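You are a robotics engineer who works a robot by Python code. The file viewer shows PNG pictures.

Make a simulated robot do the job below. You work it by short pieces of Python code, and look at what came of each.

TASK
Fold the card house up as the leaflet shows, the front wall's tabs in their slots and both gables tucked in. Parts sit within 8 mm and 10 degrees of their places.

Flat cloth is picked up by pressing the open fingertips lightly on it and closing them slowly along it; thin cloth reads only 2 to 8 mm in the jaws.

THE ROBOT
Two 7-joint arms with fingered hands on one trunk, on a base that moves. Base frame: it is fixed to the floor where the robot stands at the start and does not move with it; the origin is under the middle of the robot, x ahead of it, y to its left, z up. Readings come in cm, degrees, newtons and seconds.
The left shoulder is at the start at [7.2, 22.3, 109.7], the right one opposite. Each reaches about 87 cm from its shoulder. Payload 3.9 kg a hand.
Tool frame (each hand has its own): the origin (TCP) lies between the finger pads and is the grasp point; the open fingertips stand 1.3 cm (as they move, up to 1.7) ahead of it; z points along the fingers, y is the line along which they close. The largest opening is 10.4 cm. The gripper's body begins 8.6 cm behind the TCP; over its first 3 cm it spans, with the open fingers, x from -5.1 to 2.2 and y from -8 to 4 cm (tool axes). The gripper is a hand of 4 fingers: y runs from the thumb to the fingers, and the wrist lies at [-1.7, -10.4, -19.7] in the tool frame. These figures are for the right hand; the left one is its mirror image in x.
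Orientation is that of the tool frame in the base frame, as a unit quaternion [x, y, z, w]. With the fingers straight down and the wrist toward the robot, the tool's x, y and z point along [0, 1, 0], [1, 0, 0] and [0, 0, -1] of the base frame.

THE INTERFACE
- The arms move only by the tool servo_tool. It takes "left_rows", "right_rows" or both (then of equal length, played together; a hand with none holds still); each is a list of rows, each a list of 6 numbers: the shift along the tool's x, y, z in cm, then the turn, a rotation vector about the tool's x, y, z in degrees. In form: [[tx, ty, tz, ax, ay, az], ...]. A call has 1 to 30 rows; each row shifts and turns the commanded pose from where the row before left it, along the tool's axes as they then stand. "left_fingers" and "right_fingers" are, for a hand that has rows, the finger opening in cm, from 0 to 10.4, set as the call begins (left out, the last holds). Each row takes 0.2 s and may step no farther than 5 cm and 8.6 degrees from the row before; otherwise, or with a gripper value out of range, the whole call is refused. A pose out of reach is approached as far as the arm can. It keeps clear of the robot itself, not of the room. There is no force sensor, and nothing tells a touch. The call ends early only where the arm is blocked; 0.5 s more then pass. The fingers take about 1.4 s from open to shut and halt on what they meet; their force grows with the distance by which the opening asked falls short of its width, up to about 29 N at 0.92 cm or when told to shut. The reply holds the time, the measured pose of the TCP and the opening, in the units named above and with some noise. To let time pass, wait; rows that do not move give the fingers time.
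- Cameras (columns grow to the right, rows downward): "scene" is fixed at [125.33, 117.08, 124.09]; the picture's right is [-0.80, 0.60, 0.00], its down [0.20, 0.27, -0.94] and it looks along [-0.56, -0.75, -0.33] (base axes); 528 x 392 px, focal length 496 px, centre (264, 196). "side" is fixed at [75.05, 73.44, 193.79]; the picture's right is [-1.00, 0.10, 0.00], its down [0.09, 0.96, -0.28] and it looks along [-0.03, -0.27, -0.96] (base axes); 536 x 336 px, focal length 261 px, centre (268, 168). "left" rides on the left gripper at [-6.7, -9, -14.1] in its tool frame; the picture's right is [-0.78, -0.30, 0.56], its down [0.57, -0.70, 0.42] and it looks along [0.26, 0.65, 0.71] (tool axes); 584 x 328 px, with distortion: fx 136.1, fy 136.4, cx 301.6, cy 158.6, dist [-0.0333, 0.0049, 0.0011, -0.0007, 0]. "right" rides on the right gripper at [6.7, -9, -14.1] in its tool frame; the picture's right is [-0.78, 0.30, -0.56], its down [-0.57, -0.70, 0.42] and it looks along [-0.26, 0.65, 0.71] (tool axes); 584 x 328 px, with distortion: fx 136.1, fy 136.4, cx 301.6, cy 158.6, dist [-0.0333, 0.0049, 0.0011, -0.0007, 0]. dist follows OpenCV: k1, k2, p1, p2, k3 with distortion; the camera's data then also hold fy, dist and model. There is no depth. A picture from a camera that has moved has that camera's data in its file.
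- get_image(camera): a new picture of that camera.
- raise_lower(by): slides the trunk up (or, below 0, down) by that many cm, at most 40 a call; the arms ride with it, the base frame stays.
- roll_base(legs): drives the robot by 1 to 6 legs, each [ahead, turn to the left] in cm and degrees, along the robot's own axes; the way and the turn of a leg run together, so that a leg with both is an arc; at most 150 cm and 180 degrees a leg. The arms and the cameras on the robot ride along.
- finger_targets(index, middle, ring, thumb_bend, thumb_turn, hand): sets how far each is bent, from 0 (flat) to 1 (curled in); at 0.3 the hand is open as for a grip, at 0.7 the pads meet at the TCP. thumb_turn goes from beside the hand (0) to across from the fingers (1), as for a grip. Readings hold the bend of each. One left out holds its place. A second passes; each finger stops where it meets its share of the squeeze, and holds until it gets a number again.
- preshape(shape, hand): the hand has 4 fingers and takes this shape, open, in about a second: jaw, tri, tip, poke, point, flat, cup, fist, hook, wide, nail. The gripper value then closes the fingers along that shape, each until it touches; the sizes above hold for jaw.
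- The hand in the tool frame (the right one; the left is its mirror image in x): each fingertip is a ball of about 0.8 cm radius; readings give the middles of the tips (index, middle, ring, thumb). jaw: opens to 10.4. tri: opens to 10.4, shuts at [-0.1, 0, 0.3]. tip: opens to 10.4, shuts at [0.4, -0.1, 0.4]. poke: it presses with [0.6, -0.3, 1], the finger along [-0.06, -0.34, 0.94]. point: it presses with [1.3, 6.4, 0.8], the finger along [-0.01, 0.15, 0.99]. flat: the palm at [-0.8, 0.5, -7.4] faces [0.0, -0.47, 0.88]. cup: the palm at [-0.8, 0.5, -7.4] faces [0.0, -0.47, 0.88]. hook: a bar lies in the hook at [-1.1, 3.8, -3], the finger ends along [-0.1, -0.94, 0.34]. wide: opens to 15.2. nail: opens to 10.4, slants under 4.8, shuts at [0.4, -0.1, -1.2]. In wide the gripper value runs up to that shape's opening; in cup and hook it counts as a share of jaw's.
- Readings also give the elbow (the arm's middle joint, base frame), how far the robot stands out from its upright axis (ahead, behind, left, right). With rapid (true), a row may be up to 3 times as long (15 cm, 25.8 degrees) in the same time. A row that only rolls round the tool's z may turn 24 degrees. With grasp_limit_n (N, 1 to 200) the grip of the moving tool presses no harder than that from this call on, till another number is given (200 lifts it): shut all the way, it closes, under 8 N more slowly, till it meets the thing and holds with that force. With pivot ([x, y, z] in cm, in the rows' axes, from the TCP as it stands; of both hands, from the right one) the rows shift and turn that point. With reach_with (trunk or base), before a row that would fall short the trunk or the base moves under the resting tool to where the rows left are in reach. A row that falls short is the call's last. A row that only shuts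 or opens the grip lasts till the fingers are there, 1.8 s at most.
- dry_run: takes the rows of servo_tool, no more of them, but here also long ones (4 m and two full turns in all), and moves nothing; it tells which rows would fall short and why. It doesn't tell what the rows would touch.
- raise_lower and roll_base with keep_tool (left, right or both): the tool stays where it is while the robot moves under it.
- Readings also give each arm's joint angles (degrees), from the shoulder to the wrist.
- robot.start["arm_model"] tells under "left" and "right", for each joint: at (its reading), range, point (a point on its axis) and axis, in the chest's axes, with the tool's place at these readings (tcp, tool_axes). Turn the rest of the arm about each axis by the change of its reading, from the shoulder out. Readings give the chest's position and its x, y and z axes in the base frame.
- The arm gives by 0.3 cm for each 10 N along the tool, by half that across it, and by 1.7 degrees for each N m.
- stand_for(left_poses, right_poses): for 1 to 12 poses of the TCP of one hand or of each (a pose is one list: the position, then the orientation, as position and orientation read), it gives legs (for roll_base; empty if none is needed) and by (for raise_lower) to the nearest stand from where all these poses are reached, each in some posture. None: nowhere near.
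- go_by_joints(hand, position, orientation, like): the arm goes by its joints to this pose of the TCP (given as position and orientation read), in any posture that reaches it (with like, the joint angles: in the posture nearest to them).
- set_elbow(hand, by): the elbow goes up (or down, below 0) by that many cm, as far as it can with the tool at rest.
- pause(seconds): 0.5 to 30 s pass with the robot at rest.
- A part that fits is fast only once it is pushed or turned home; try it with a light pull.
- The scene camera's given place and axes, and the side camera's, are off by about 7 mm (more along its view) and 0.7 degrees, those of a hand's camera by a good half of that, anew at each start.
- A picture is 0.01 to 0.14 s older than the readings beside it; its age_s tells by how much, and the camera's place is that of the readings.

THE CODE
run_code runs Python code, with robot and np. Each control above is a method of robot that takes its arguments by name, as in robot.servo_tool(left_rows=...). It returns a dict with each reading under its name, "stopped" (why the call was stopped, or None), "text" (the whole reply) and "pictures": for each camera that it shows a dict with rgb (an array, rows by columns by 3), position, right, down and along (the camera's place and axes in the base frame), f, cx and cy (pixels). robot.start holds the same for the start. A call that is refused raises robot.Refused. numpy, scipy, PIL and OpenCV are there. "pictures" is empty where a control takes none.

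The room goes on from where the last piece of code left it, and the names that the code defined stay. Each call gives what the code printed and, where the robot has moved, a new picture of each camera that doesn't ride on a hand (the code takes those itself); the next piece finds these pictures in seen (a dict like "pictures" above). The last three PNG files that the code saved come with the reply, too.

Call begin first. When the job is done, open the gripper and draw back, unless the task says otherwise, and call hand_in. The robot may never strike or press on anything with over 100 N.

Request:
begin()

```text
The code runs in /workdir/runs/start0.
t: 0.0
left_position: [44.59, 41.08, 110.4]
left_orientation: [0.707, 0.707, 0.0, 0.0]
left_grip_width: 10.38
left_shape: jaw
left_bend: [0.3, 0.3, 0.3, 0.3, 0.98]
left_fingertips: [[-1.14, 5.85, 0.26], [1.08, 5.93, 0.32], [3.46, 6.0, 0.0], [-0.01, -6.02, 0.04]]
left_joint angles: [5.7, 75.9, 37.3, 125.8, 82.2, -101.4, 28.3]
left_elbow: [10.91, 50.92, 104.9]
right_position: [59.93, -6.4, 106.33]
right_orientation: [0.707, 0.707, 0.001, 0.0]
right_grip_width: 10.37
right_shape: jaw
right_bend: [0.3, 0.3, 0.3, 0.3, 0.98]
right_fingertips: [[1.19, 5.88, 0.34], [-1.13, 5.96, 0.35], [-3.46, 5.88, 0.01], [-0.04, -6.01, 0.05]]
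right_joint angles: [82.1, 52.4, -46.8, 91.2, -115.8, 91.9, -130.2]
right_elbow: [33.96, -36.44, 114.5]
trunk travel left (down, up): [-55.0, 39.0]
robot x, y, heading: [-0.06, -0.13, 0.0]
stands out: [67.7, 23.5, 58.0, 44.1]
chest position: [0.09, -0.02, 109.64]
chest axes: [[1.0, 0.0, -0.0002], [0.0, 1.0, -0.0001], [0.0002, 0.0001, 1.0]]
at 0 s; pictures: scene, side
```

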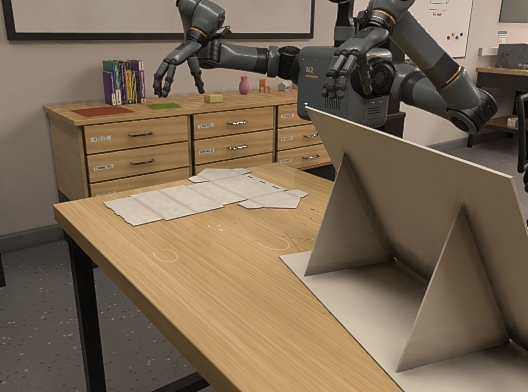

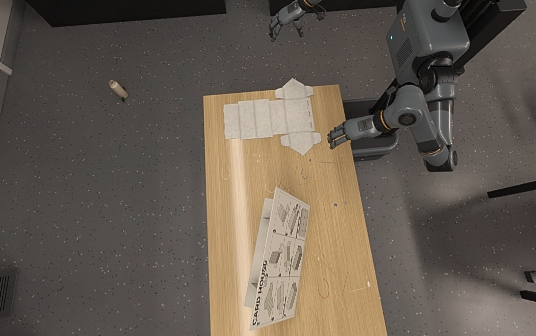

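```python
import numpy as np, cv2
from PIL import Image
print(robot.start.keys())
print(robot.start['arm_model'])
def save(name, rgb, s=2, crop=None):
    if crop: rgb = rgb[crop[1]:crop[3], crop[0]:crop[2]]
    im = cv2.resize(rgb, None, fx=s, fy=s, interpolation=cv2.INTER_CUBIC)
    Image.fromarray(im).save(name)
P={}
for c in ['left','right','side','scene']:
    r=robot.get_image(camera=c)
    P[c]=r['pictures'][c]
    print(c,{k:v for k,v in P[c].items() if k!='rgb'})
save('l.png',P['left']['rgb'],2)
save('r.png',P['right']['rgb'],2)
save('s.png',P['side']['rgb'],6,(200,170,350,336))
```

```text
dict_keys(['stopped', 'text', 't', 'left_position', 'left_orientation', 'left_grip_width', 'left_shape', 'left_bend', 'left_fingertips', 'left_joint angles', 'left_elbow', 'right_position', 'right_orientation', 'right_grip_width', 'right_shape', 'right_bend', 'right_fingertips', 'right_joint angles', 'right_elbow', 'trunk travel left (down, up)', 'robot x, y, heading', 'stands out', 'chest position', 'chest axes', 'pictures', 'arm_model'])
{'left': {'at': [5.7, 75.92, 37.27, 125.8, 82.23, -101.35, 28.35], 'range': [[-66.0, 170.0], [-23.0, 147.0], [-147.0, 147.0], [2.0, 144.0], [-164.0, 164.0], [-115.0, 115.0], [-172.0, 172.0]], 'point': [[6.98, 15.34, 0.01], [7.19, 22.29, 0.02], [7.63, 30.7, -2.07], [10.88, 50.69, -4.97], [18.52, 48.17, 2.98], [34.08, 42.79, 20.42], [37.39, 42.78, 16.02]], 'axis': [[0.0, -0.9553, -0.2956], [0.995, -0.0294, 0.0951], [-0.0516, -0.9692, 0.2406], [0.6702, -0.2123, -0.7112], [-0.5703, 0.4659, -0.6765], [-0.3799, -0.8798, -0.2856], [-0.6018, 0.0006, 0.7987]], 'slides': [False, False, False, False, False, False, False], 'tcp': [44.52, 41.09, 0.76], 'tool_axes': [[0.0008, 1.0, -0.0002], [1.0, -0.0008, -0.0001], [-0.0001, -0.0002, -1.0]]}, 'right': {'at':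 [82.08, 52.41, -46.83, 91.16, -115.83, 91.91, -130.16], 'range': [[-66.0, 170.0], [-23.0, 147.0], [-147.0, 147.0], [2.0, 144.0], [-164.0, 164.0], [-115.0, 115.0], [-172.0, 172.0]], 'point': [[6.98, -15.37, 0.01], [9.02, -21.79, 1.7], [16.04, -26.86, 2.24], [33.94, -36.45, 4.76], [41.77, -29.81, 9.49], [49.46, -8.13, 16.28], [52.77, -8.13, 11.88]], 'axis': [[0.0, -0.9554, 0.2954], [-0.1376, -0.2926, -0.9463], [0.8092, -0.5842, 0.063], [-0.2904, -0.3045, 0.9072], [0.4943, 0.764, 0.4147], [-0.6109, 0.6447, -0.4596], [0.6017, 0.0007, -0.7988]], 'slides': [False, False, False, False, False, False, False], 'tcp': [59.9, -6.44, -3.38], 'tool_axes': [[-0.0006, 1.0, 0.0004], [1.0, 0.0006, -0.0002], [-0.0002, 0.0004, -1.0]]}}
left {'position': array([ 35.58,  34.28, 124.55]), 'right': array([-0.2961, -0.7749, -0.5584]), 'down': array([-0.7011,  0.5733, -0.4239]), 'along': array([ 0.6487,  0.2659, -0.7131]), 'f': 136.1, 'cx': 301.6, 'cy': 158.6, 'fy': 136.4, 'dist': array([-0.0333,  0.0049,  0.0011, -0.0007,  0.    ]), 'model': 'radial', 'age_s': 0.046}
right {'position': array([ 51.06,   0.27, 120.42]), 'right': array([ 0.2963, -0.7755,  0.5576]), 'down': array([-0.7016, -0.5728, -0.4239]), 'along': array([ 0.6481, -0.2656, -0.7138]), 'f': 136.1, 'cx': 301.6, 'cy': 158.6, 'fy': 136.4, 'dist': array([-0.0333,  0.0049,  0.0011, -0.0007,  0.    ]), 'model': 'radial', 'age_s': 0.027}
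side {'position': array([ 75.05,  73.44, 193.79]), 'right': array([-0.9953,  0.0967,  0.    ]), 'down': array([ 0.093 ,  0.9569, -0.275 ]), 'along': array([-0.0266, -0.2737, -0.9614]), 'f': 261.1, 'cx': 268.0, 'cy': 168.0, 'age_s': 0.025}
scene {'position': array([125.33, 117.08, 124.09]), 'right': array([-0.801 ,  0.5987,  0.    ]), 'down': array([ 0.2003,  0.2679, -0.9424]), 'along': array([-0.5642, -0.7548, -0.3345]), 'f': 495.7, 'cx': 264.0, 'cy': 196.0, 'age_s': 0.042}
at 0 s; pictures: l.png, r.png, s.png
```

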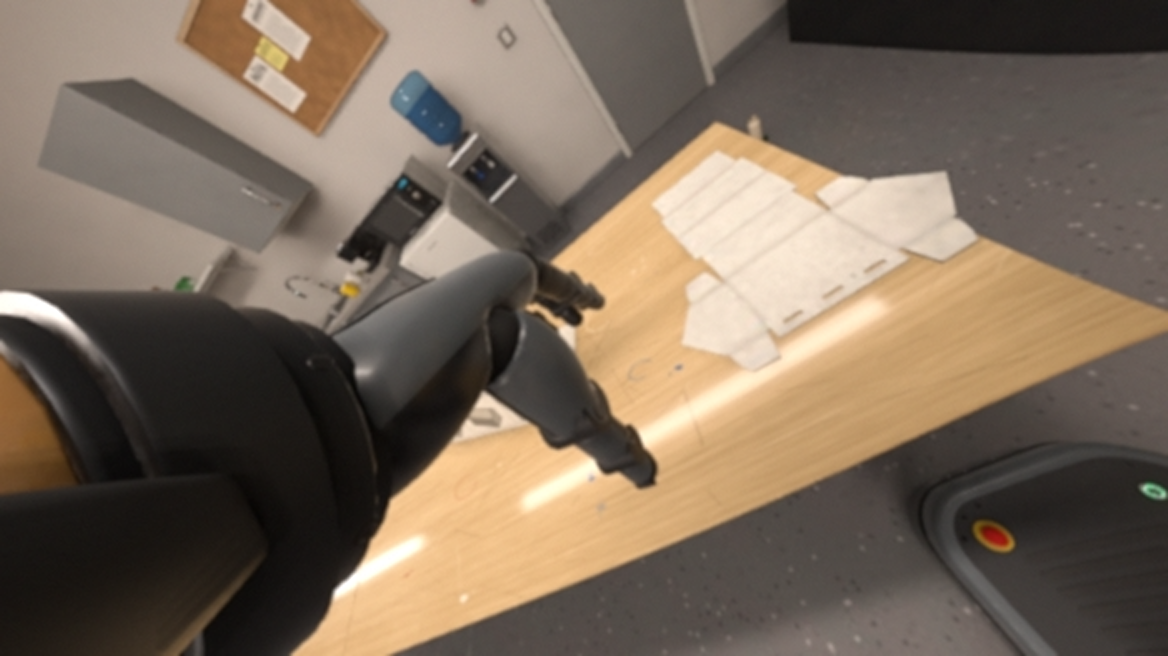

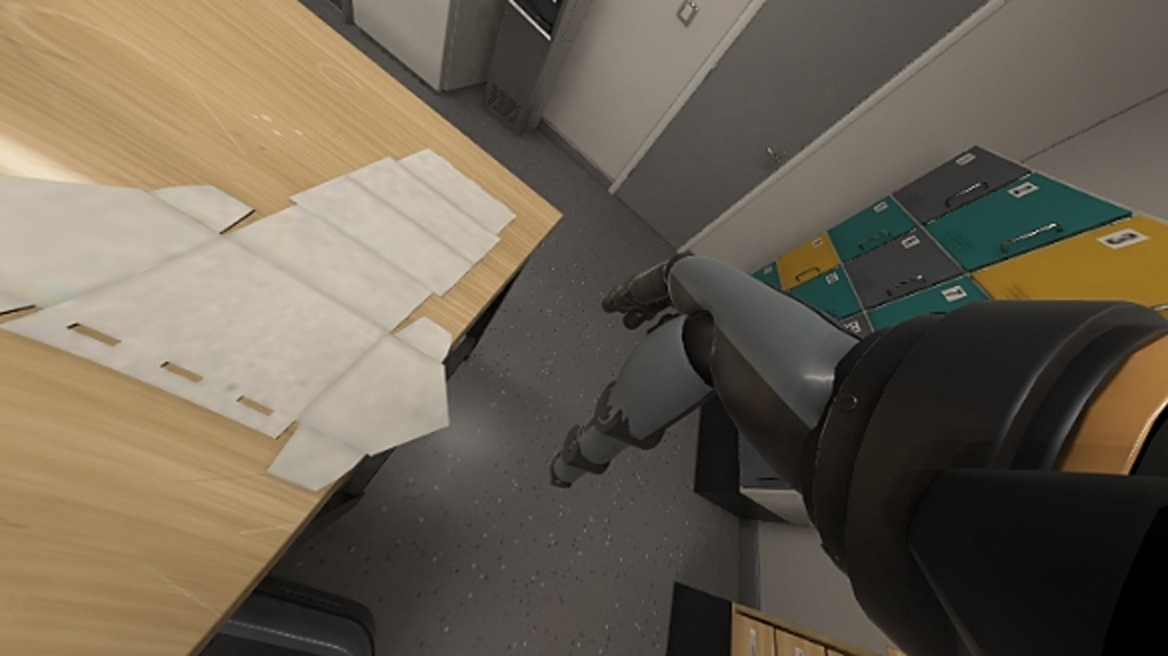

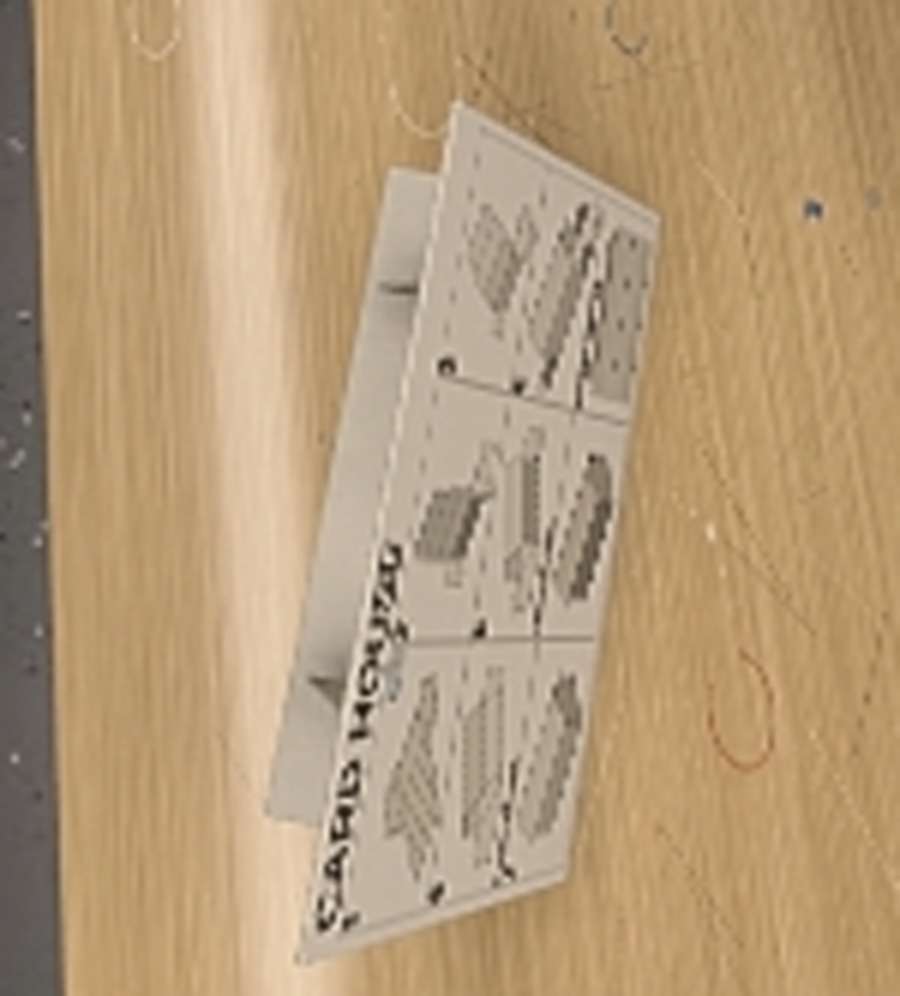

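```python
from scipy.spatial.transform import Rotation as Rot
np.set_printoptions(precision=2, suppress=True)
def Kof(p): return np.array([[p['f'],0,p['cx']],[0,p.get('fy',p['f']),p['cy']],[0,0,1.]])
def Rof(p): return np.array([p['right'],p['down'],p['along']]).T
def ray(p,u,v):
    pt=np.array([[[u,v]]],float)
    d=p.get('dist',np.zeros(5))
    n=cv2.undistortPointsIter(pt,Kof(p),np.array(d,float),None,None,(cv2.TERM_CRITERIA_COUNT|cv2.TERM_CRITERIA_EPS,100,1e-9))[0,0]
    r=Rof(p)@np.array([n[0],n[1],1.]); return np.array(p['position'],float), r/np.linalg.norm(r)
def proj(p,X):
    X=np.atleast_2d(np.array(X,float)); c=(X-p['position'])@Rof(p)
    uv,_=cv2.projectPoints(c,np.zeros(3),np.zeros(3),Kof(p),np.array(p.get('dist',np.zeros(5)),float))
    return uv[:,0]
def tri(obs):
    A=np.zeros((3,3));b=np.zeros(3);rs=[]
    for p,u,v in obs:
        o,d=ray(p,u,v);M=np.eye(3)-np.outer(d,d);A+=M;b+=M@o;rs.append((o,M))
    X=np.linalg.solve(A,b); return X,np.array([np.linalg.norm(M@(X-o)) for o,M in rs])
def onz(p,u,v,z):
    o,d=ray(p,u,v); return o+d*(z-o[2])/d[2]
print('table corner',tri([(P['scene'],54,206),(P['side'],204,96),(P['right'],281,107),(P['left'],359,61)]))
print('leaflet top right',tri([(P['scene'],307,107),(P['side'],200+460/6,170+100/6)]))
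print('blank corner', tri([(P['right'],279/2,437/2),(P['left'],906/2,258/2)]))
print('blank far', tri([(P['right'],516/2,216/2),(P['left'],718/2,152/2)]))
for uv in [(660,218),(567,880),(390,168),(265,815)]:
    print(onz(P['side'],200+uv[0]/6,170+uv[1]/6,75))
```

```text
table corner (array([99.7 ,  4.02, 84.45]), array([0.76, 0.96, 0.35, 0.24]))
leaflet top right (array([ 70.72,  56.16, 110.63]), array([0.22, 0.22]))
blank corner (array([50.25, 10.08, 84.48]), array([0.08, 0.08]))
blank far (array([90.65,  9.94, 84.68]), array([0.02, 0.02]))
[54.53 59.49 75.  ]
[ 67.12 103.29  75.  ]
[74.51 53.72 75.  ]
[87.22 97.34 75.  ]
at 0 s; pictures: none, as the robot has not moved
```

```python
ZT=84.5
for uv in [(660,218),(567,880),(390,168),(265,815)]:
    print(onz(P['side'],200+uv[0]/6,170+uv[1]/6,ZT))
print(onz(P['side'],200+300/6,170+962/6,110.6))
for n,uv in dict(nearR=(279,437),nearL=(3,326),farR=(391,333),farL=(221,234),bwR=(433,293),bwL=(297,205),apexR=(448,428)).items():
    print(n,onz(P['right'],uv[0]/2,uv[1]/2,ZT))
for uv in [(204,96),(339,85),(382,336),(210,336)]: print(onz(P['side'],*uv,ZT))
CMD={}
LAST={'r':robot.start}
def sync(r=None,hands=('left','right')):
    r=r or LAST['r']
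    for h in hands:
        CMD[h]=(np.array(r[h+'_position'],float),Rot.from_quat(r[h+'_orientation']).as_matrix())
sync()
def meas(h,r=None):
    r=r or LAST['r']; return np.array(r[h+'_position'],float),Rot.from_quat(r[h+'_orientation']).as_matrix()
def interp(p0,R0,p1,R1,n):
    rv=Rot.from_matrix(R0.T@R1).as_rotvec()
    return [(p0+(p1-p0)*k/n, R0@Rot.from_rotvec(rv*k/n).as_matrix()) for k in range(1,n+1)]
def nsteps(p0,R0,p1,R1,step,ang):
    return max(1,int(np.ceil(max(np.linalg.norm(p1-p0)/step, np.degrees(Rot.from_matrix(R0.T@R1).magnitude())/ang)-1e-6)))
def torows(p,R,poses):
    rows=[]
    for q,S in poses:
        rows.append(list(R.T@(q-p))+list(np.degrees(Rot.from_matrix(R.T@S).as_rotvec()))); p,R=q,S
    return [[float(x) for x in r] for r in rows]
def play(left=None,right=None,lf=None,rf=None,quiet=False,**kw):
    n=max(len(left or []),len(right or []))
    L={'left':left,'right':right}
    for h in L:
        if L[h] and len(L[h])<n: L[h]=list(L[h])+[L[h][-1]]*(n-len(L[h]))
    for i in range(0,n,30):
        a=dict(kw)
        for h,f in (('left',lf),('right',rf)):
            if L[h]:
                a[h+'_rows']=torows(*CMD[h],L[h][i:i+30])
                if f is not None and i==0: a[h+'_fingers']=f
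        r=robot.servo_tool(**a); LAST['r']=r
        for h in L:
            if L[h]: CMD[h]=L[h][i:i+30][-1]
        if r['stopped']:
            print('STOPPED',r['stopped']); print(r['text']); sync(r,[h for h in L if L[h]]); break
    if not quiet:
        for h in L:
            if L[h]:
                p,R=meas(h); print(h,'at',p,'err',p-CMD[h][0],'ang %.1f'%np.degrees(Rot.from_matrix(R.T@CMD[h][1]).magnitude()),'w',r[h+'_grip_width'])
    return r
def path(h,wps,step=3,ang=7):
    p,R=CMD[h];out=[]
    for q,S in wps:
        q=np.array(q,float); S=R if S is None else S
        out+=interp(p,R,q,S,nsteps(p,R,q,S,step,ang)); p,R=q,S
    return out
def go(h,p,R=None,step=3,ang=7,f=None,**kw):
    return play(**{h:path(h,[(p,R)],step,ang),h[0]+'f':f},**kw)
def dry(h,wps):
    p,R=CMD[h]
    poses=path(h,wps,8,20)[:30]
    r=robot.dry_run(**{h+'_rows':torows(p,R,poses)}); print(r['text']); return r
def Rz(a): return Rot.from_euler('z',a,degrees=True).as_matrix()
def Ry(a): return Rot.from_euler('y',a,degrees=True).as_matrix()
def Rx(a): return Rot.from_euler('x',a,degrees=True).as_matrix()
DOWN=np.array([[0,1,0],[1,0,0],[0,0,-1.]])
def img(c):
    r=robot.get_image(camera=c); P[c]=r['pictures'][c]; return P[c]
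```

```text
[56.17 60.6  84.5 ]
[ 67.75 100.91  84.5 ]
[74.56 55.29 84.5 ]
[86.24 95.43 84.5 ]
[ 82.38  96.55 110.6 ]
nearR [50.18 10.05 84.5 ]
nearL [50.19 27.05 84.5 ]
farR [62.38  9.89 84.5 ]
farL [62.3  27.57 84.5 ]
bwR [69.36  9.94 84.5 ]
bwL [69.36 27.21 84.5 ]
apexR [56.65 -1.31 84.5 ]
[98.71  4.17 84.5 ]
[34.18  4.46 84.5 ]
[ 36.52 110.33  84.5 ]
[ 99.47 104.21  84.5 ]
at 0 s; pictures: none, as the robot has not moved
```

```python
LA=np.array([56.17,60.6,84.5]);LB=np.array([67.75,100.91,84.5]);LC=np.array([70.72,56.16,110.63])
lu=(LB-LA)/np.linalg.norm(LB-LA); lv=LC-LA; lv-=lu*(lv@lu); lv/=np.linalg.norm(lv); ln=np.cross(lv,lu); 
if ln[0]>0: ln=-ln
lc=LA+21*lu+15*lv
print(lc,ln)
R=Rz(12)@Ry(-40)@DOWN
cam=lc+24*ln
tcp=cam+R@np.array([6.7,9,14.1])
print(tcp,(tcp-lc)@ln)
for c in [(5.1,7.5,1.2),(-2.5,7.5,1.2),(-2.5,-6.9,1.2),(5.1,-6.9,1.2)]: print((tcp+R@np.array(c)-lc)@ln, tcp+R@np.array(c))
r=dry('left',[((45,70,114),R),(tcp,R)])
```

```text
[69.22 78.7  97.46] [-0.83  0.24  0.5 ]
[ 63.5   94.3  104.52] 12.023582352621212
11.086112346687367 [ 68.82 100.64 108.42]
7.999681205439221 [ 70.4   93.21 108.42]
11.758518100092163 [59.61 90.91 99.17]
14.844949241340302 [58.03 98.35 99.17]
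left hand would fall short: row 7, 8 (row 7: the arm is stretched; short by 6.5 cm and 0.0 degrees; no clear posture reaches the last pose from here; with reach_with the robot looks for a place from which the rows are in reach)
left fingertips at the last pose, as now bent (base frame): [[68.3, 94.1, 108.1], [68.0, 96.4, 108.1], [67.3, 98.7, 108.4], [59.1, 93.4, 100.6]]
at 0 s; pictures: scene, side
```

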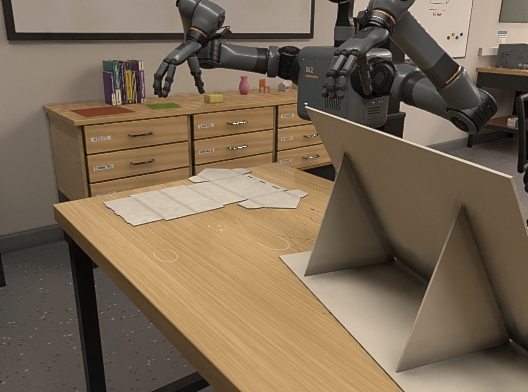

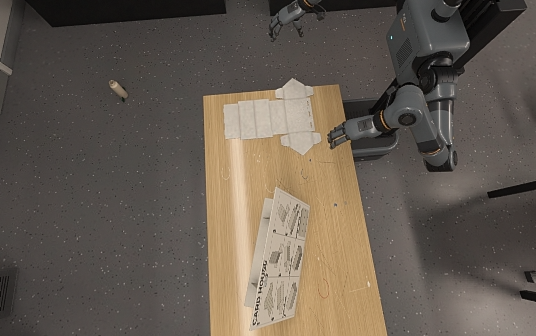

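```python
R=Rz(25)@Ry(-35)@DOWN
tcp=np.array([57,84,104.])
print((tcp-lc)@ln)
r=dry('left',[((45,70,112),R),(tcp,R)])
if 'fall short' not in r['text']:
    play(left=path('left',[((45,70,112),R),(tcp,R)]))
def rect(p,O,U,V,W,H,s):
    xs,ys=np.meshgrid(np.arange(int(W*s))/s,np.arange(int(H*s))/s)
    X=O+xs[...,None]*U+ys[...,None]*V
    c=(X-p['position'])@Rof(p)
    z=np.maximum(c[...,2],1e-3); x=c[...,0]/z;y=c[...,1]/z
    k1,k2,p1,p2,k3=p.get('dist',np.zeros(5)); r2=x*x+y*y; g=1+k1*r2+k2*r2*r2
    xd=x*g+2*p1*x*y+p2*(r2+2*x*x); yd=y*g+p1*(r2+2*y*y)+2*p2*x*y
    return cv2.remap(p['rgb'],(xd*p['f']+p['cx']).astype('f4'),(yd*p.get('fy',p['f'])+p['cy']).astype('f4'),cv2.INTER_CUBIC)
p=img('left'); save('l.png',p['rgb'],2)
save('leaf.png',rect(p,LA+44*lu+32*lv,-lu,-lv,46,34,28),1)
```

```text
14.704327723861397
every row is in reach
left fingertips at the last pose, as now bent (base frame): [[62.0, 85.0, 107.2], [61.2, 87.2, 107.2], [60.0, 89.3, 107.5], [52.6, 82.0, 100.5]]
left at [ 56.93  84.09 103.85] err [-0.07  0.09 -0.15] ang 0.2 w 10.38
at 4 s; pictures: scene, side, l.png, leaf.png
```

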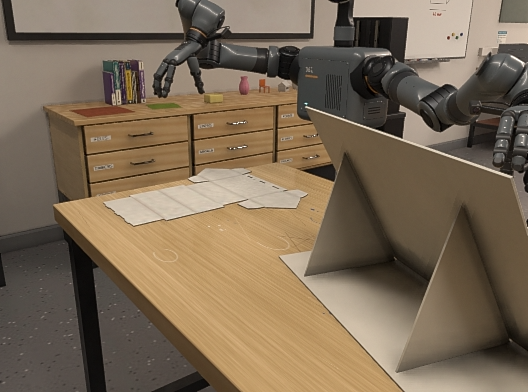

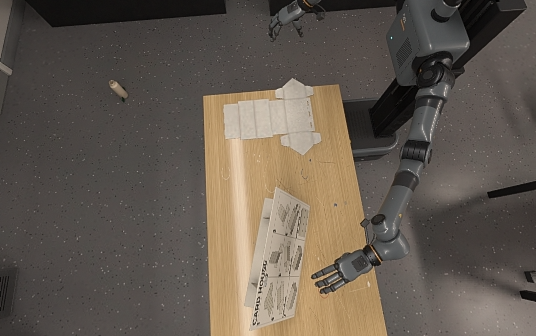

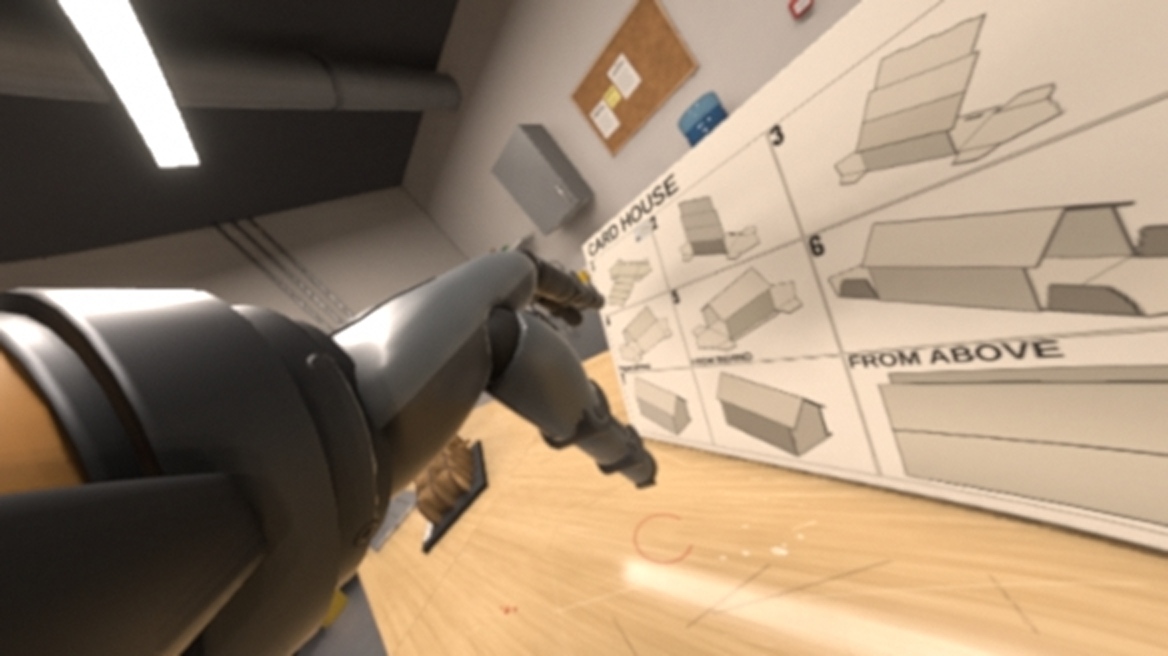

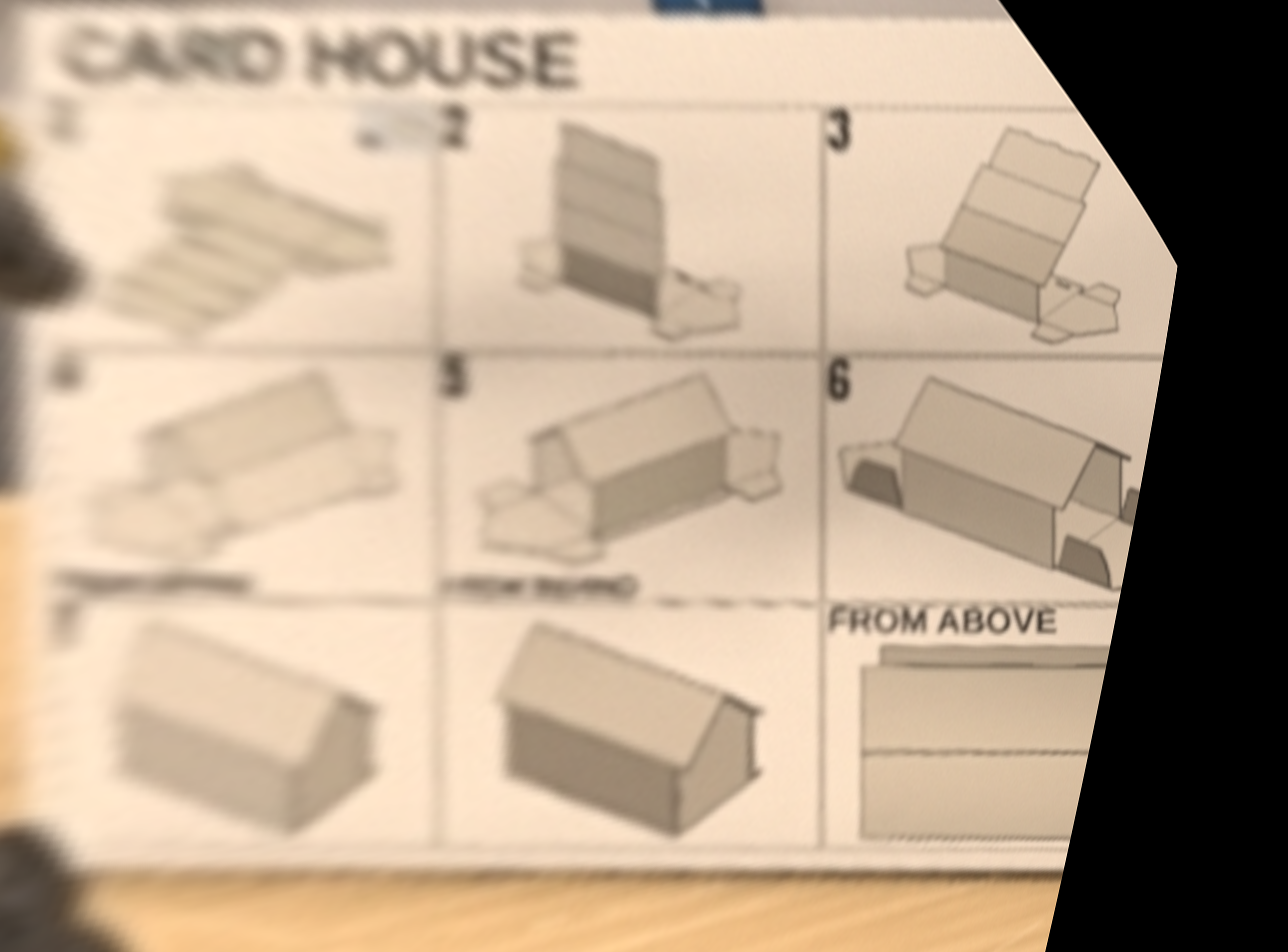

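```python
R=Rz(55)@Ry(-35)@DOWN
tcp=np.array([55,91,106.])
print((tcp-lc)@ln)
r=dry('left',[(tcp,R)])
if 'fall short' not in r['text']:
    go('left',tcp,R)
p=img('left'); save('leaf1.png',rect(p,LA+44*lu+32*lv,-lu,-lv,46,34,28),1)
R=Rz(0)@Ry(-35)@DOWN
tcp=np.array([57,73,102.])
print((tcp-lc)@ln)
r=dry('left',[(tcp,R)])
if 'fall short' not in r['text']:
    go('left',tcp,R)
p=img('left'); save('leaf2.png',rect(p,LA+44*lu+32*lv,-lu,-lv,46,34,28),1)
```

```text
19.042132613456065
every row is in reach
left fingertips at the last pose, as now bent (base frame): [[58.8, 94.4, 109.2], [57.0, 95.9, 109.1], [54.9, 97.1, 109.5], [52.2, 87.0, 102.5]]
left at [ 54.82  90.92 105.9 ] err [-0.18 -0.08 -0.1 ] ang 0.5 w 10.38
11.073324302102401
every row is in reach
left fingertips at the last pose, as now bent (base frame): [[61.9, 71.8, 105.2], [62.1, 74.1, 105.2], [61.8, 76.5, 105.5], [52.1, 73.0, 98.5]]
left at [ 56.89  73.21 102.02] err [-0.11  0.21  0.02] ang 0.1 w 10.38
at 8 s; pictures: scene, side, leaf1.png, leaf2.png
```

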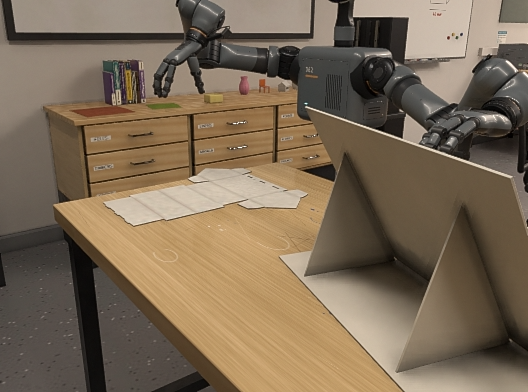

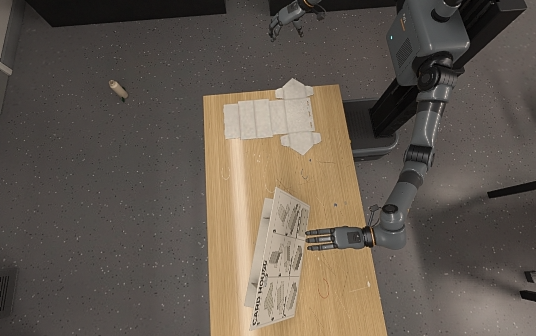

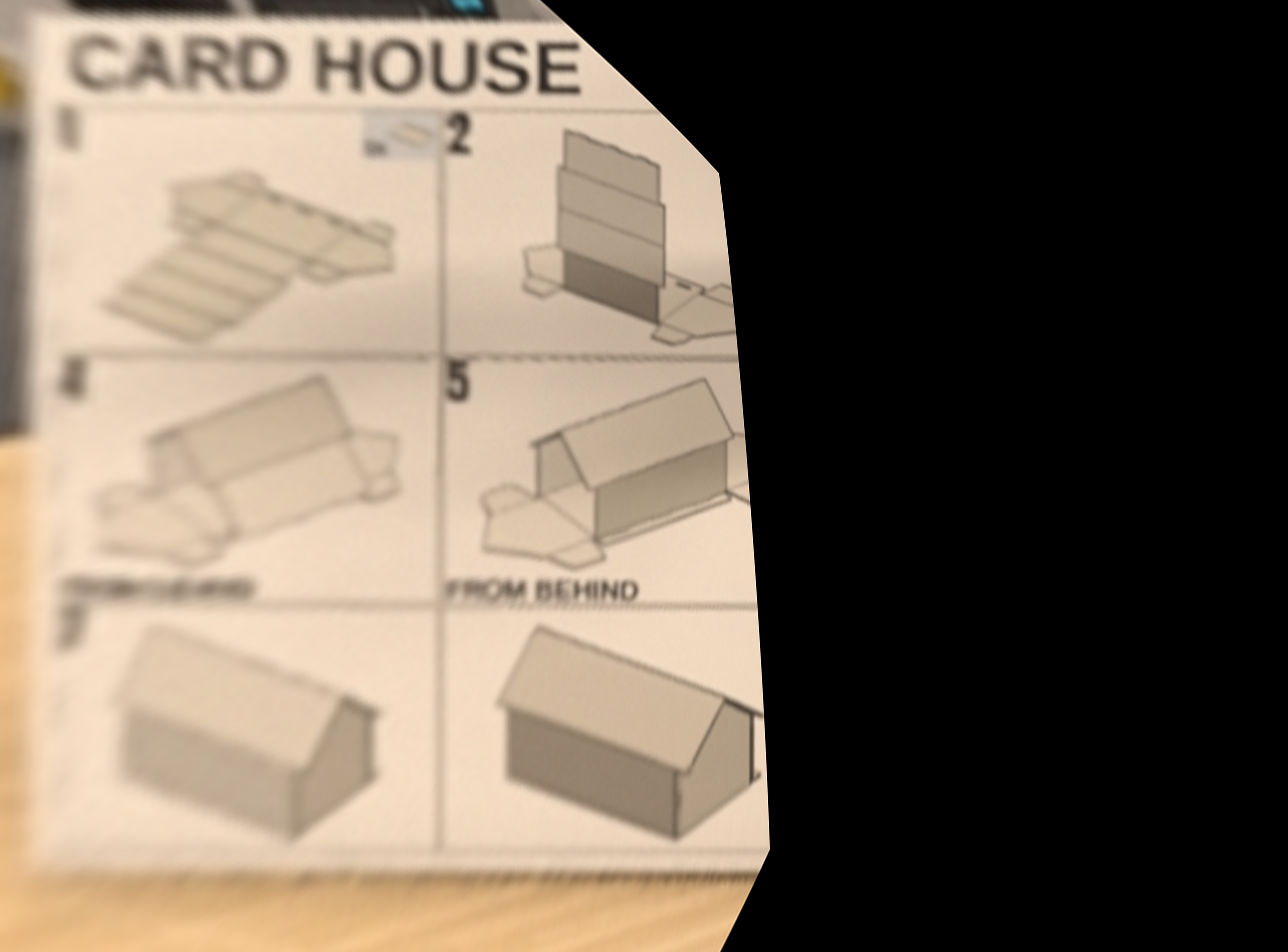

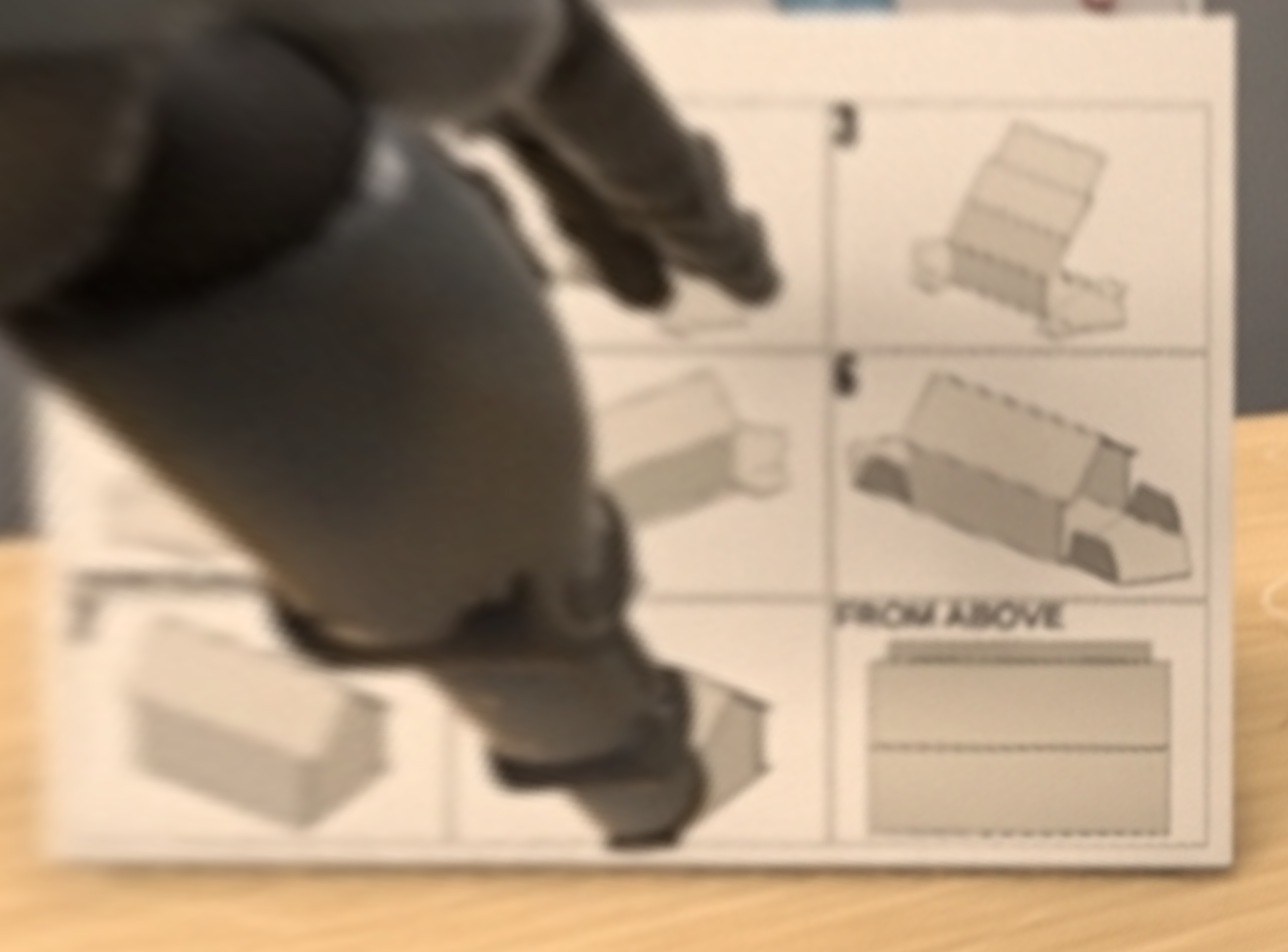

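```python
play(left=path('left',[((45,68,112),Ry(-25)@DOWN),((44,48,110),DOWN)]))
V=[]
for tcp in [(60,5,97),(76,5,97),(72,14,100)]:
    r=dry('right',[(tcp,DOWN)])
    if 'fall short' in r['text']: continue
    go('right',tcp,DOWN)
    p=img('right'); V.append(p)
def top(p,x0=46,x1=96,y0=-4,y1=42,s=24,z=84.6):
    im=rect(p,np.array([x1,y1,z]),np.array([0,-1.,0]),np.array([-1.,0,0]),y1-y0,x1-x0,s).copy()
    for x in range(int(np.ceil(x0/5))*5,int(x1)+1,5):
        cv2.line(im,(0,int((x1-x)*s)),(12,int((x1-x)*s)),(255,0,0),1); cv2.putText(im,str(x),(14,int((x1-x)*s)+4),0,0.45,(255,0,0),1)
    for y in range(int(np.ceil(y0/5))*5,int(y1)+1,5):
        cv2.line(im,(int((y1-y)*s),0),(int((y1-y)*s),12),(255,0,0),1); cv2.putText(im,str(y),(int((y1-y)*s)-8,26),0,0.45,(255,0,0),1)
    return im
for i,p in enumerate(V): save(f't{i}.png',top(p),1)
```

```text
left at [ 44.04  48.17 110.1 ] err [0.04 0.17 0.1 ] ang 0.2 w 10.38
every row is in reach
right fingertips at the last pose, as now bent (base frame): [[65.9, 6.2, 96.7], [66.0, 3.9, 96.6], [65.9, 1.5, 97.0], [54.0, 5.0, 96.9]]
right at [59.9   4.98 96.93] err [-0.1  -0.02 -0.07] ang 0.1 w 10.38
every row is in reach
right fingertips at the last pose, as now bent (base frame): [[81.9, 6.2, 96.6], [82.0, 3.9, 96.5], [82.0, 1.5, 96.9], [70.0, 5.0, 96.9]]
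right at [75.92  4.98 96.83] err [-0.08 -0.02 -0.17] ang 0.3 w 10.38
every row is in reach
right fingertips at the last pose, as now bent (base frame): [[77.9, 15.2, 99.6], [78.0, 12.9, 99.5], [78.0, 10.5, 99.9], [66.0, 14.0, 99.8]]
right at [71.91 13.92 99.83] err [-0.09 -0.08 -0.17] ang 0.2 w 10.38
at 16 s; pictures: scene, side, t0.png, t1.png, t2.png
```

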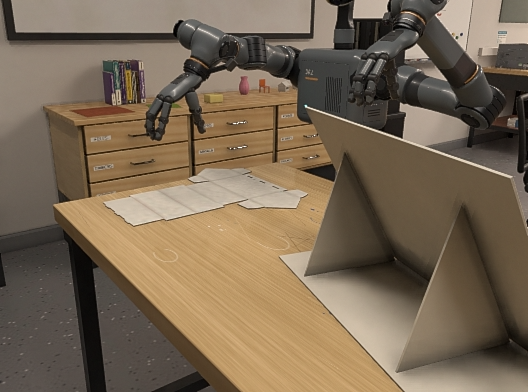

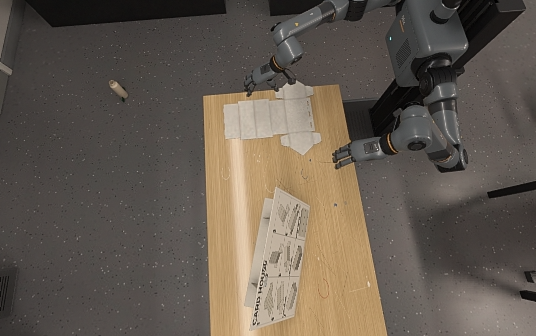

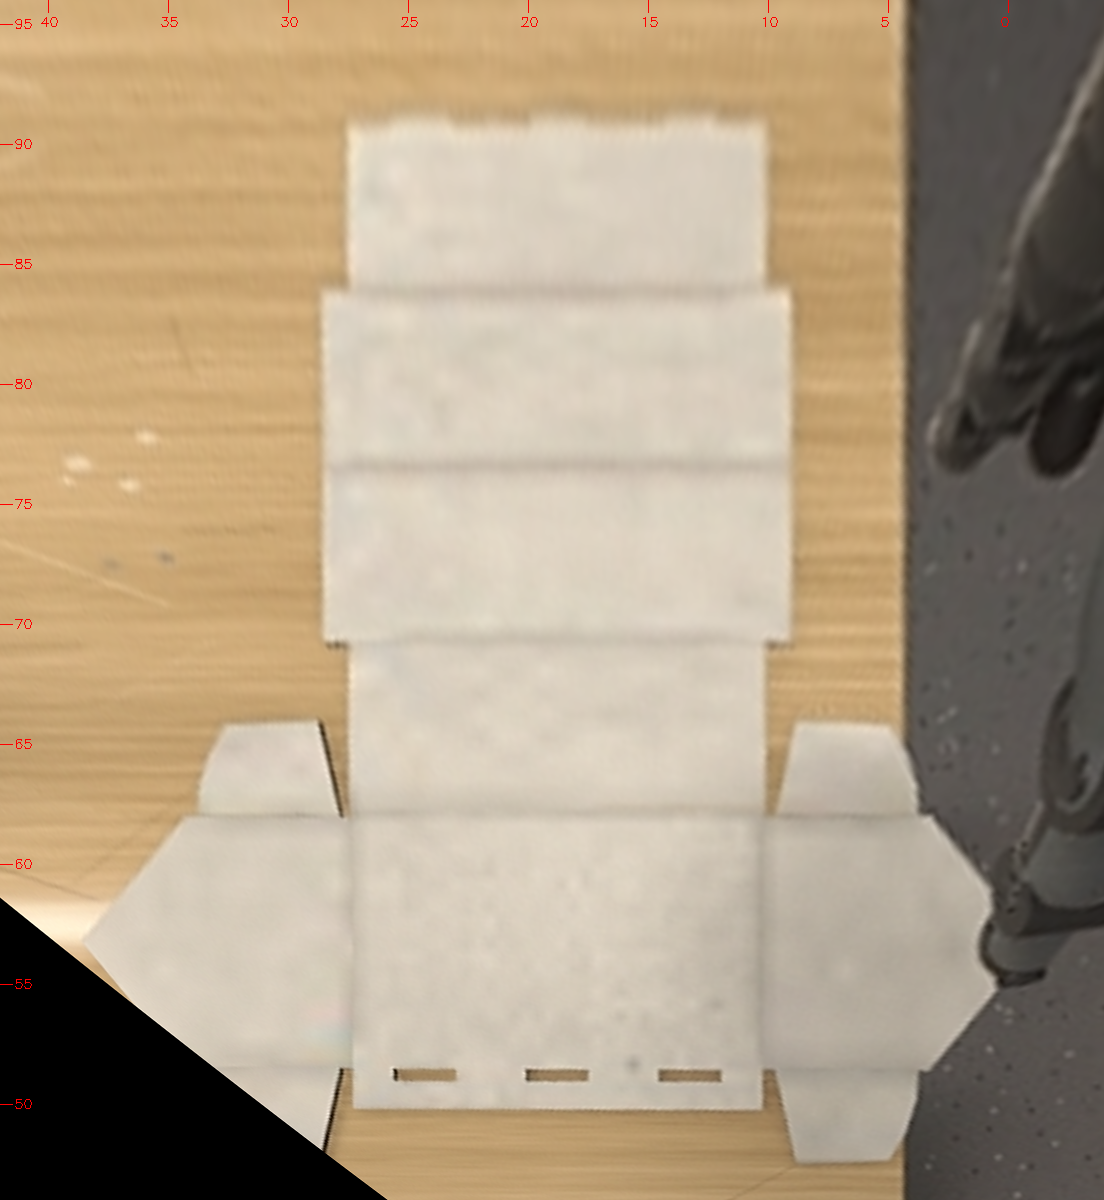

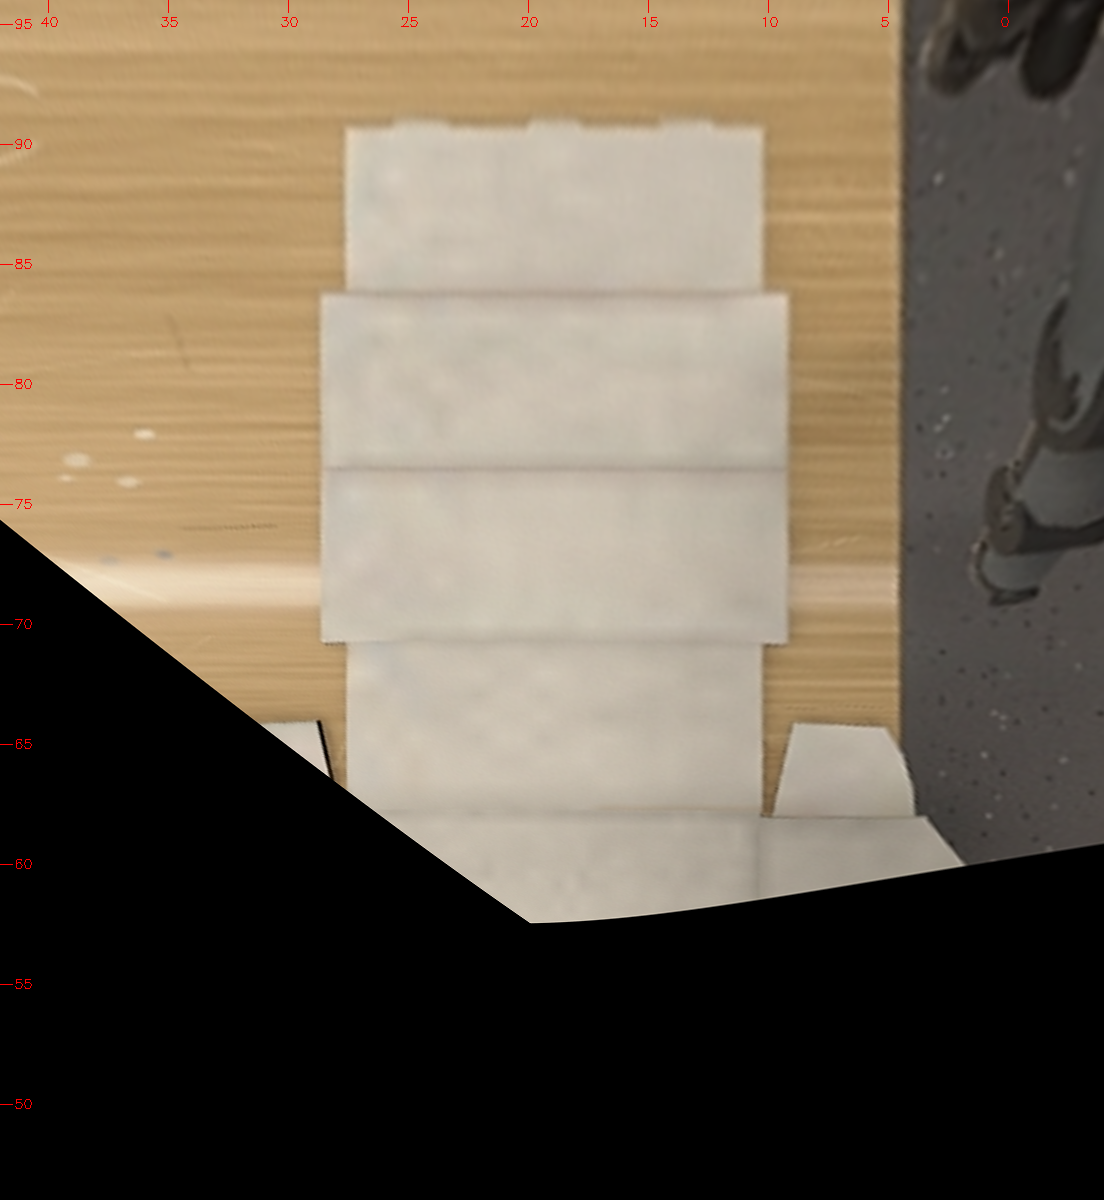

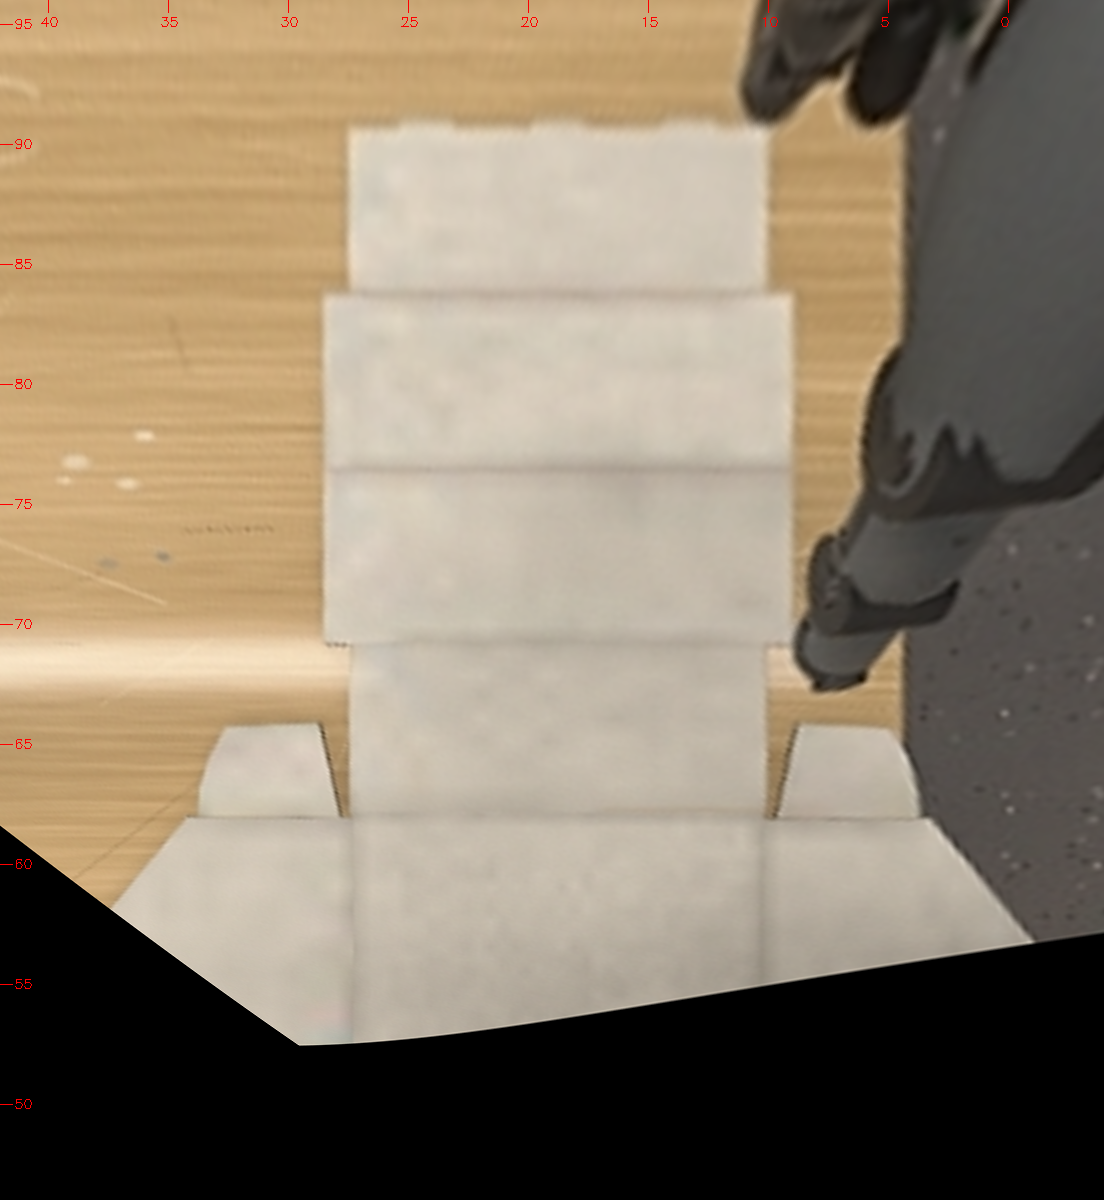

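```python
go('right',(60,0,104),DOWN)
for s in ['nail','poke','point','tip','flat','hook','tri','jaw']:
    r=robot.preshape(shape=s,hand='left'); print(s,r['left_fingertips'],r['left_bend'],r['left_grip_width'])
r=robot.preshape(shape='nail',hand='left')
print(r['text'])
r=dry('left',[((58,30,108),DOWN),((64,24,100),DOWN)])
```

```text
right at [ 59.97  -0.03 104.18] err [-0.03 -0.03  0.18] ang 0.2 w 10.38
nail [[-1.16, 5.84, 0.36], [1.13, -0.27, -4.09], [3.07, -0.79, -4.89], [-0.01, -6.02, 0.04]] [0.32, 0.9, 0.92, 0.3, 0.98] 9.81
poke [[-0.6, -0.72, -0.09], [1.11, -0.3, -4.0], [3.0, -0.54, -4.87], [-1.73, 0.31, -3.46]] [0.73, 0.89, 0.92, 1.0, 0.84] 0.01
point [[-1.35, 6.6, -0.2], [1.14, -0.78, -5.12], [2.95, -0.97, -5.72], [-2.1, 3.25, -2.72]] [0.27, 0.97, 0.97, 0.94, 0.83] 0.01
tip [[-1.25, 5.65, 0.31], [1.11, -0.44, -4.69], [2.98, -0.76, -5.52], [-0.2, -5.5, 0.24]] [0.31, 0.94, 0.96, 0.36, 0.97] 9.46
flat [[-1.55, 9.51, -2.25], [1.13, 10.3, -1.61], [3.85, 8.95, -1.59], [-5.01, 5.1, -4.34]] [0.0, 0.02, 0.08, 0.33, 0.07] 0.0
hook [[-1.05, 3.58, -1.54], [1.06, 4.2, -0.67], [3.25, 3.7, -1.33], [-4.91, 4.83, -4.21]] [0.58, 0.47, 0.52, 0.76, 0.13] 4.0
tri [[-1.2, 5.7, 0.23], [1.06, 5.69, 0.23], [3.03, -0.77, -5.13], [-0.82, -5.33, 0.4]] [0.32, 0.32, 0.93, 0.33, 0.93] 9.51
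jaw [[-1.18, 5.86, 0.23], [1.15, 6.03, 0.41], [3.43, 5.48, 0.25], [-0.05, -5.9, 0.09]] [0.31, 0.3, 0.34, 0.35, 0.97] 9.44
t: 27.3
left_position: [43.96, 48.11, 110.15]
left_orientation: [0.706, 0.708, 0.0, 0.0]
left_grip_width: 9.27
left_shape: nail
left_bend: [0.31, 0.9, 0.92, 0.35, 0.97]
left_fingertips: [[-1.21, 5.83, 0.29], [1.17, -0.29, -4.16], [2.99, -0.72, -4.76], [-0.05, -5.9, 0.09]]
left_joint angles: [-5.6, 78.1, 46.3, 117.0, 84.6, -96.6, 17.2]
left_elbow: [7.75, 51.19, 105.82]
right_position: [59.97, 0.01, 104.15]
right_orientation: [0.707, 0.707, 0.0, 0.0]
right_grip_width: 10.38
right_shape: jaw
right_bend: [0.3, 0.3, 0.3, 0.3, 0.98]
right_fingertips: [[1.19, 5.88, 0.34], [-1.13, 5.96, 0.35], [-3.49, 6.01, -0.08], [-0.04, -6.01, 0.05]]
right_joint angles: [90.0, 45.5, -58.0, 86.7, -114.6, 87.8, -122.5]
right_elbow: [35.81, -32.12, 117.02]
trunk travel left (down, up): [-55.0, 39.0]
robot x, y, heading: [-0.06, -0.13, 0.0]
stands out: [67.7, 23.5, 57.6, 39.5]
chest position: [-0.06, -0.03, 109.6]
chest axes: [[1.0, 0.0, -0.0001], [0.0, 1.0, -0.0001], [0.0001, 0.0001, 1.0]]
every row is in reach
left fingertips at the last pose, as now bent (base frame): [[69.7, 22.8, 99.8], [63.6, 25.1, 104.3], [63.2, 27.0, 105.0], [57.9, 23.9, 100.0]]
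at 27 s; pictures: scene, side
```

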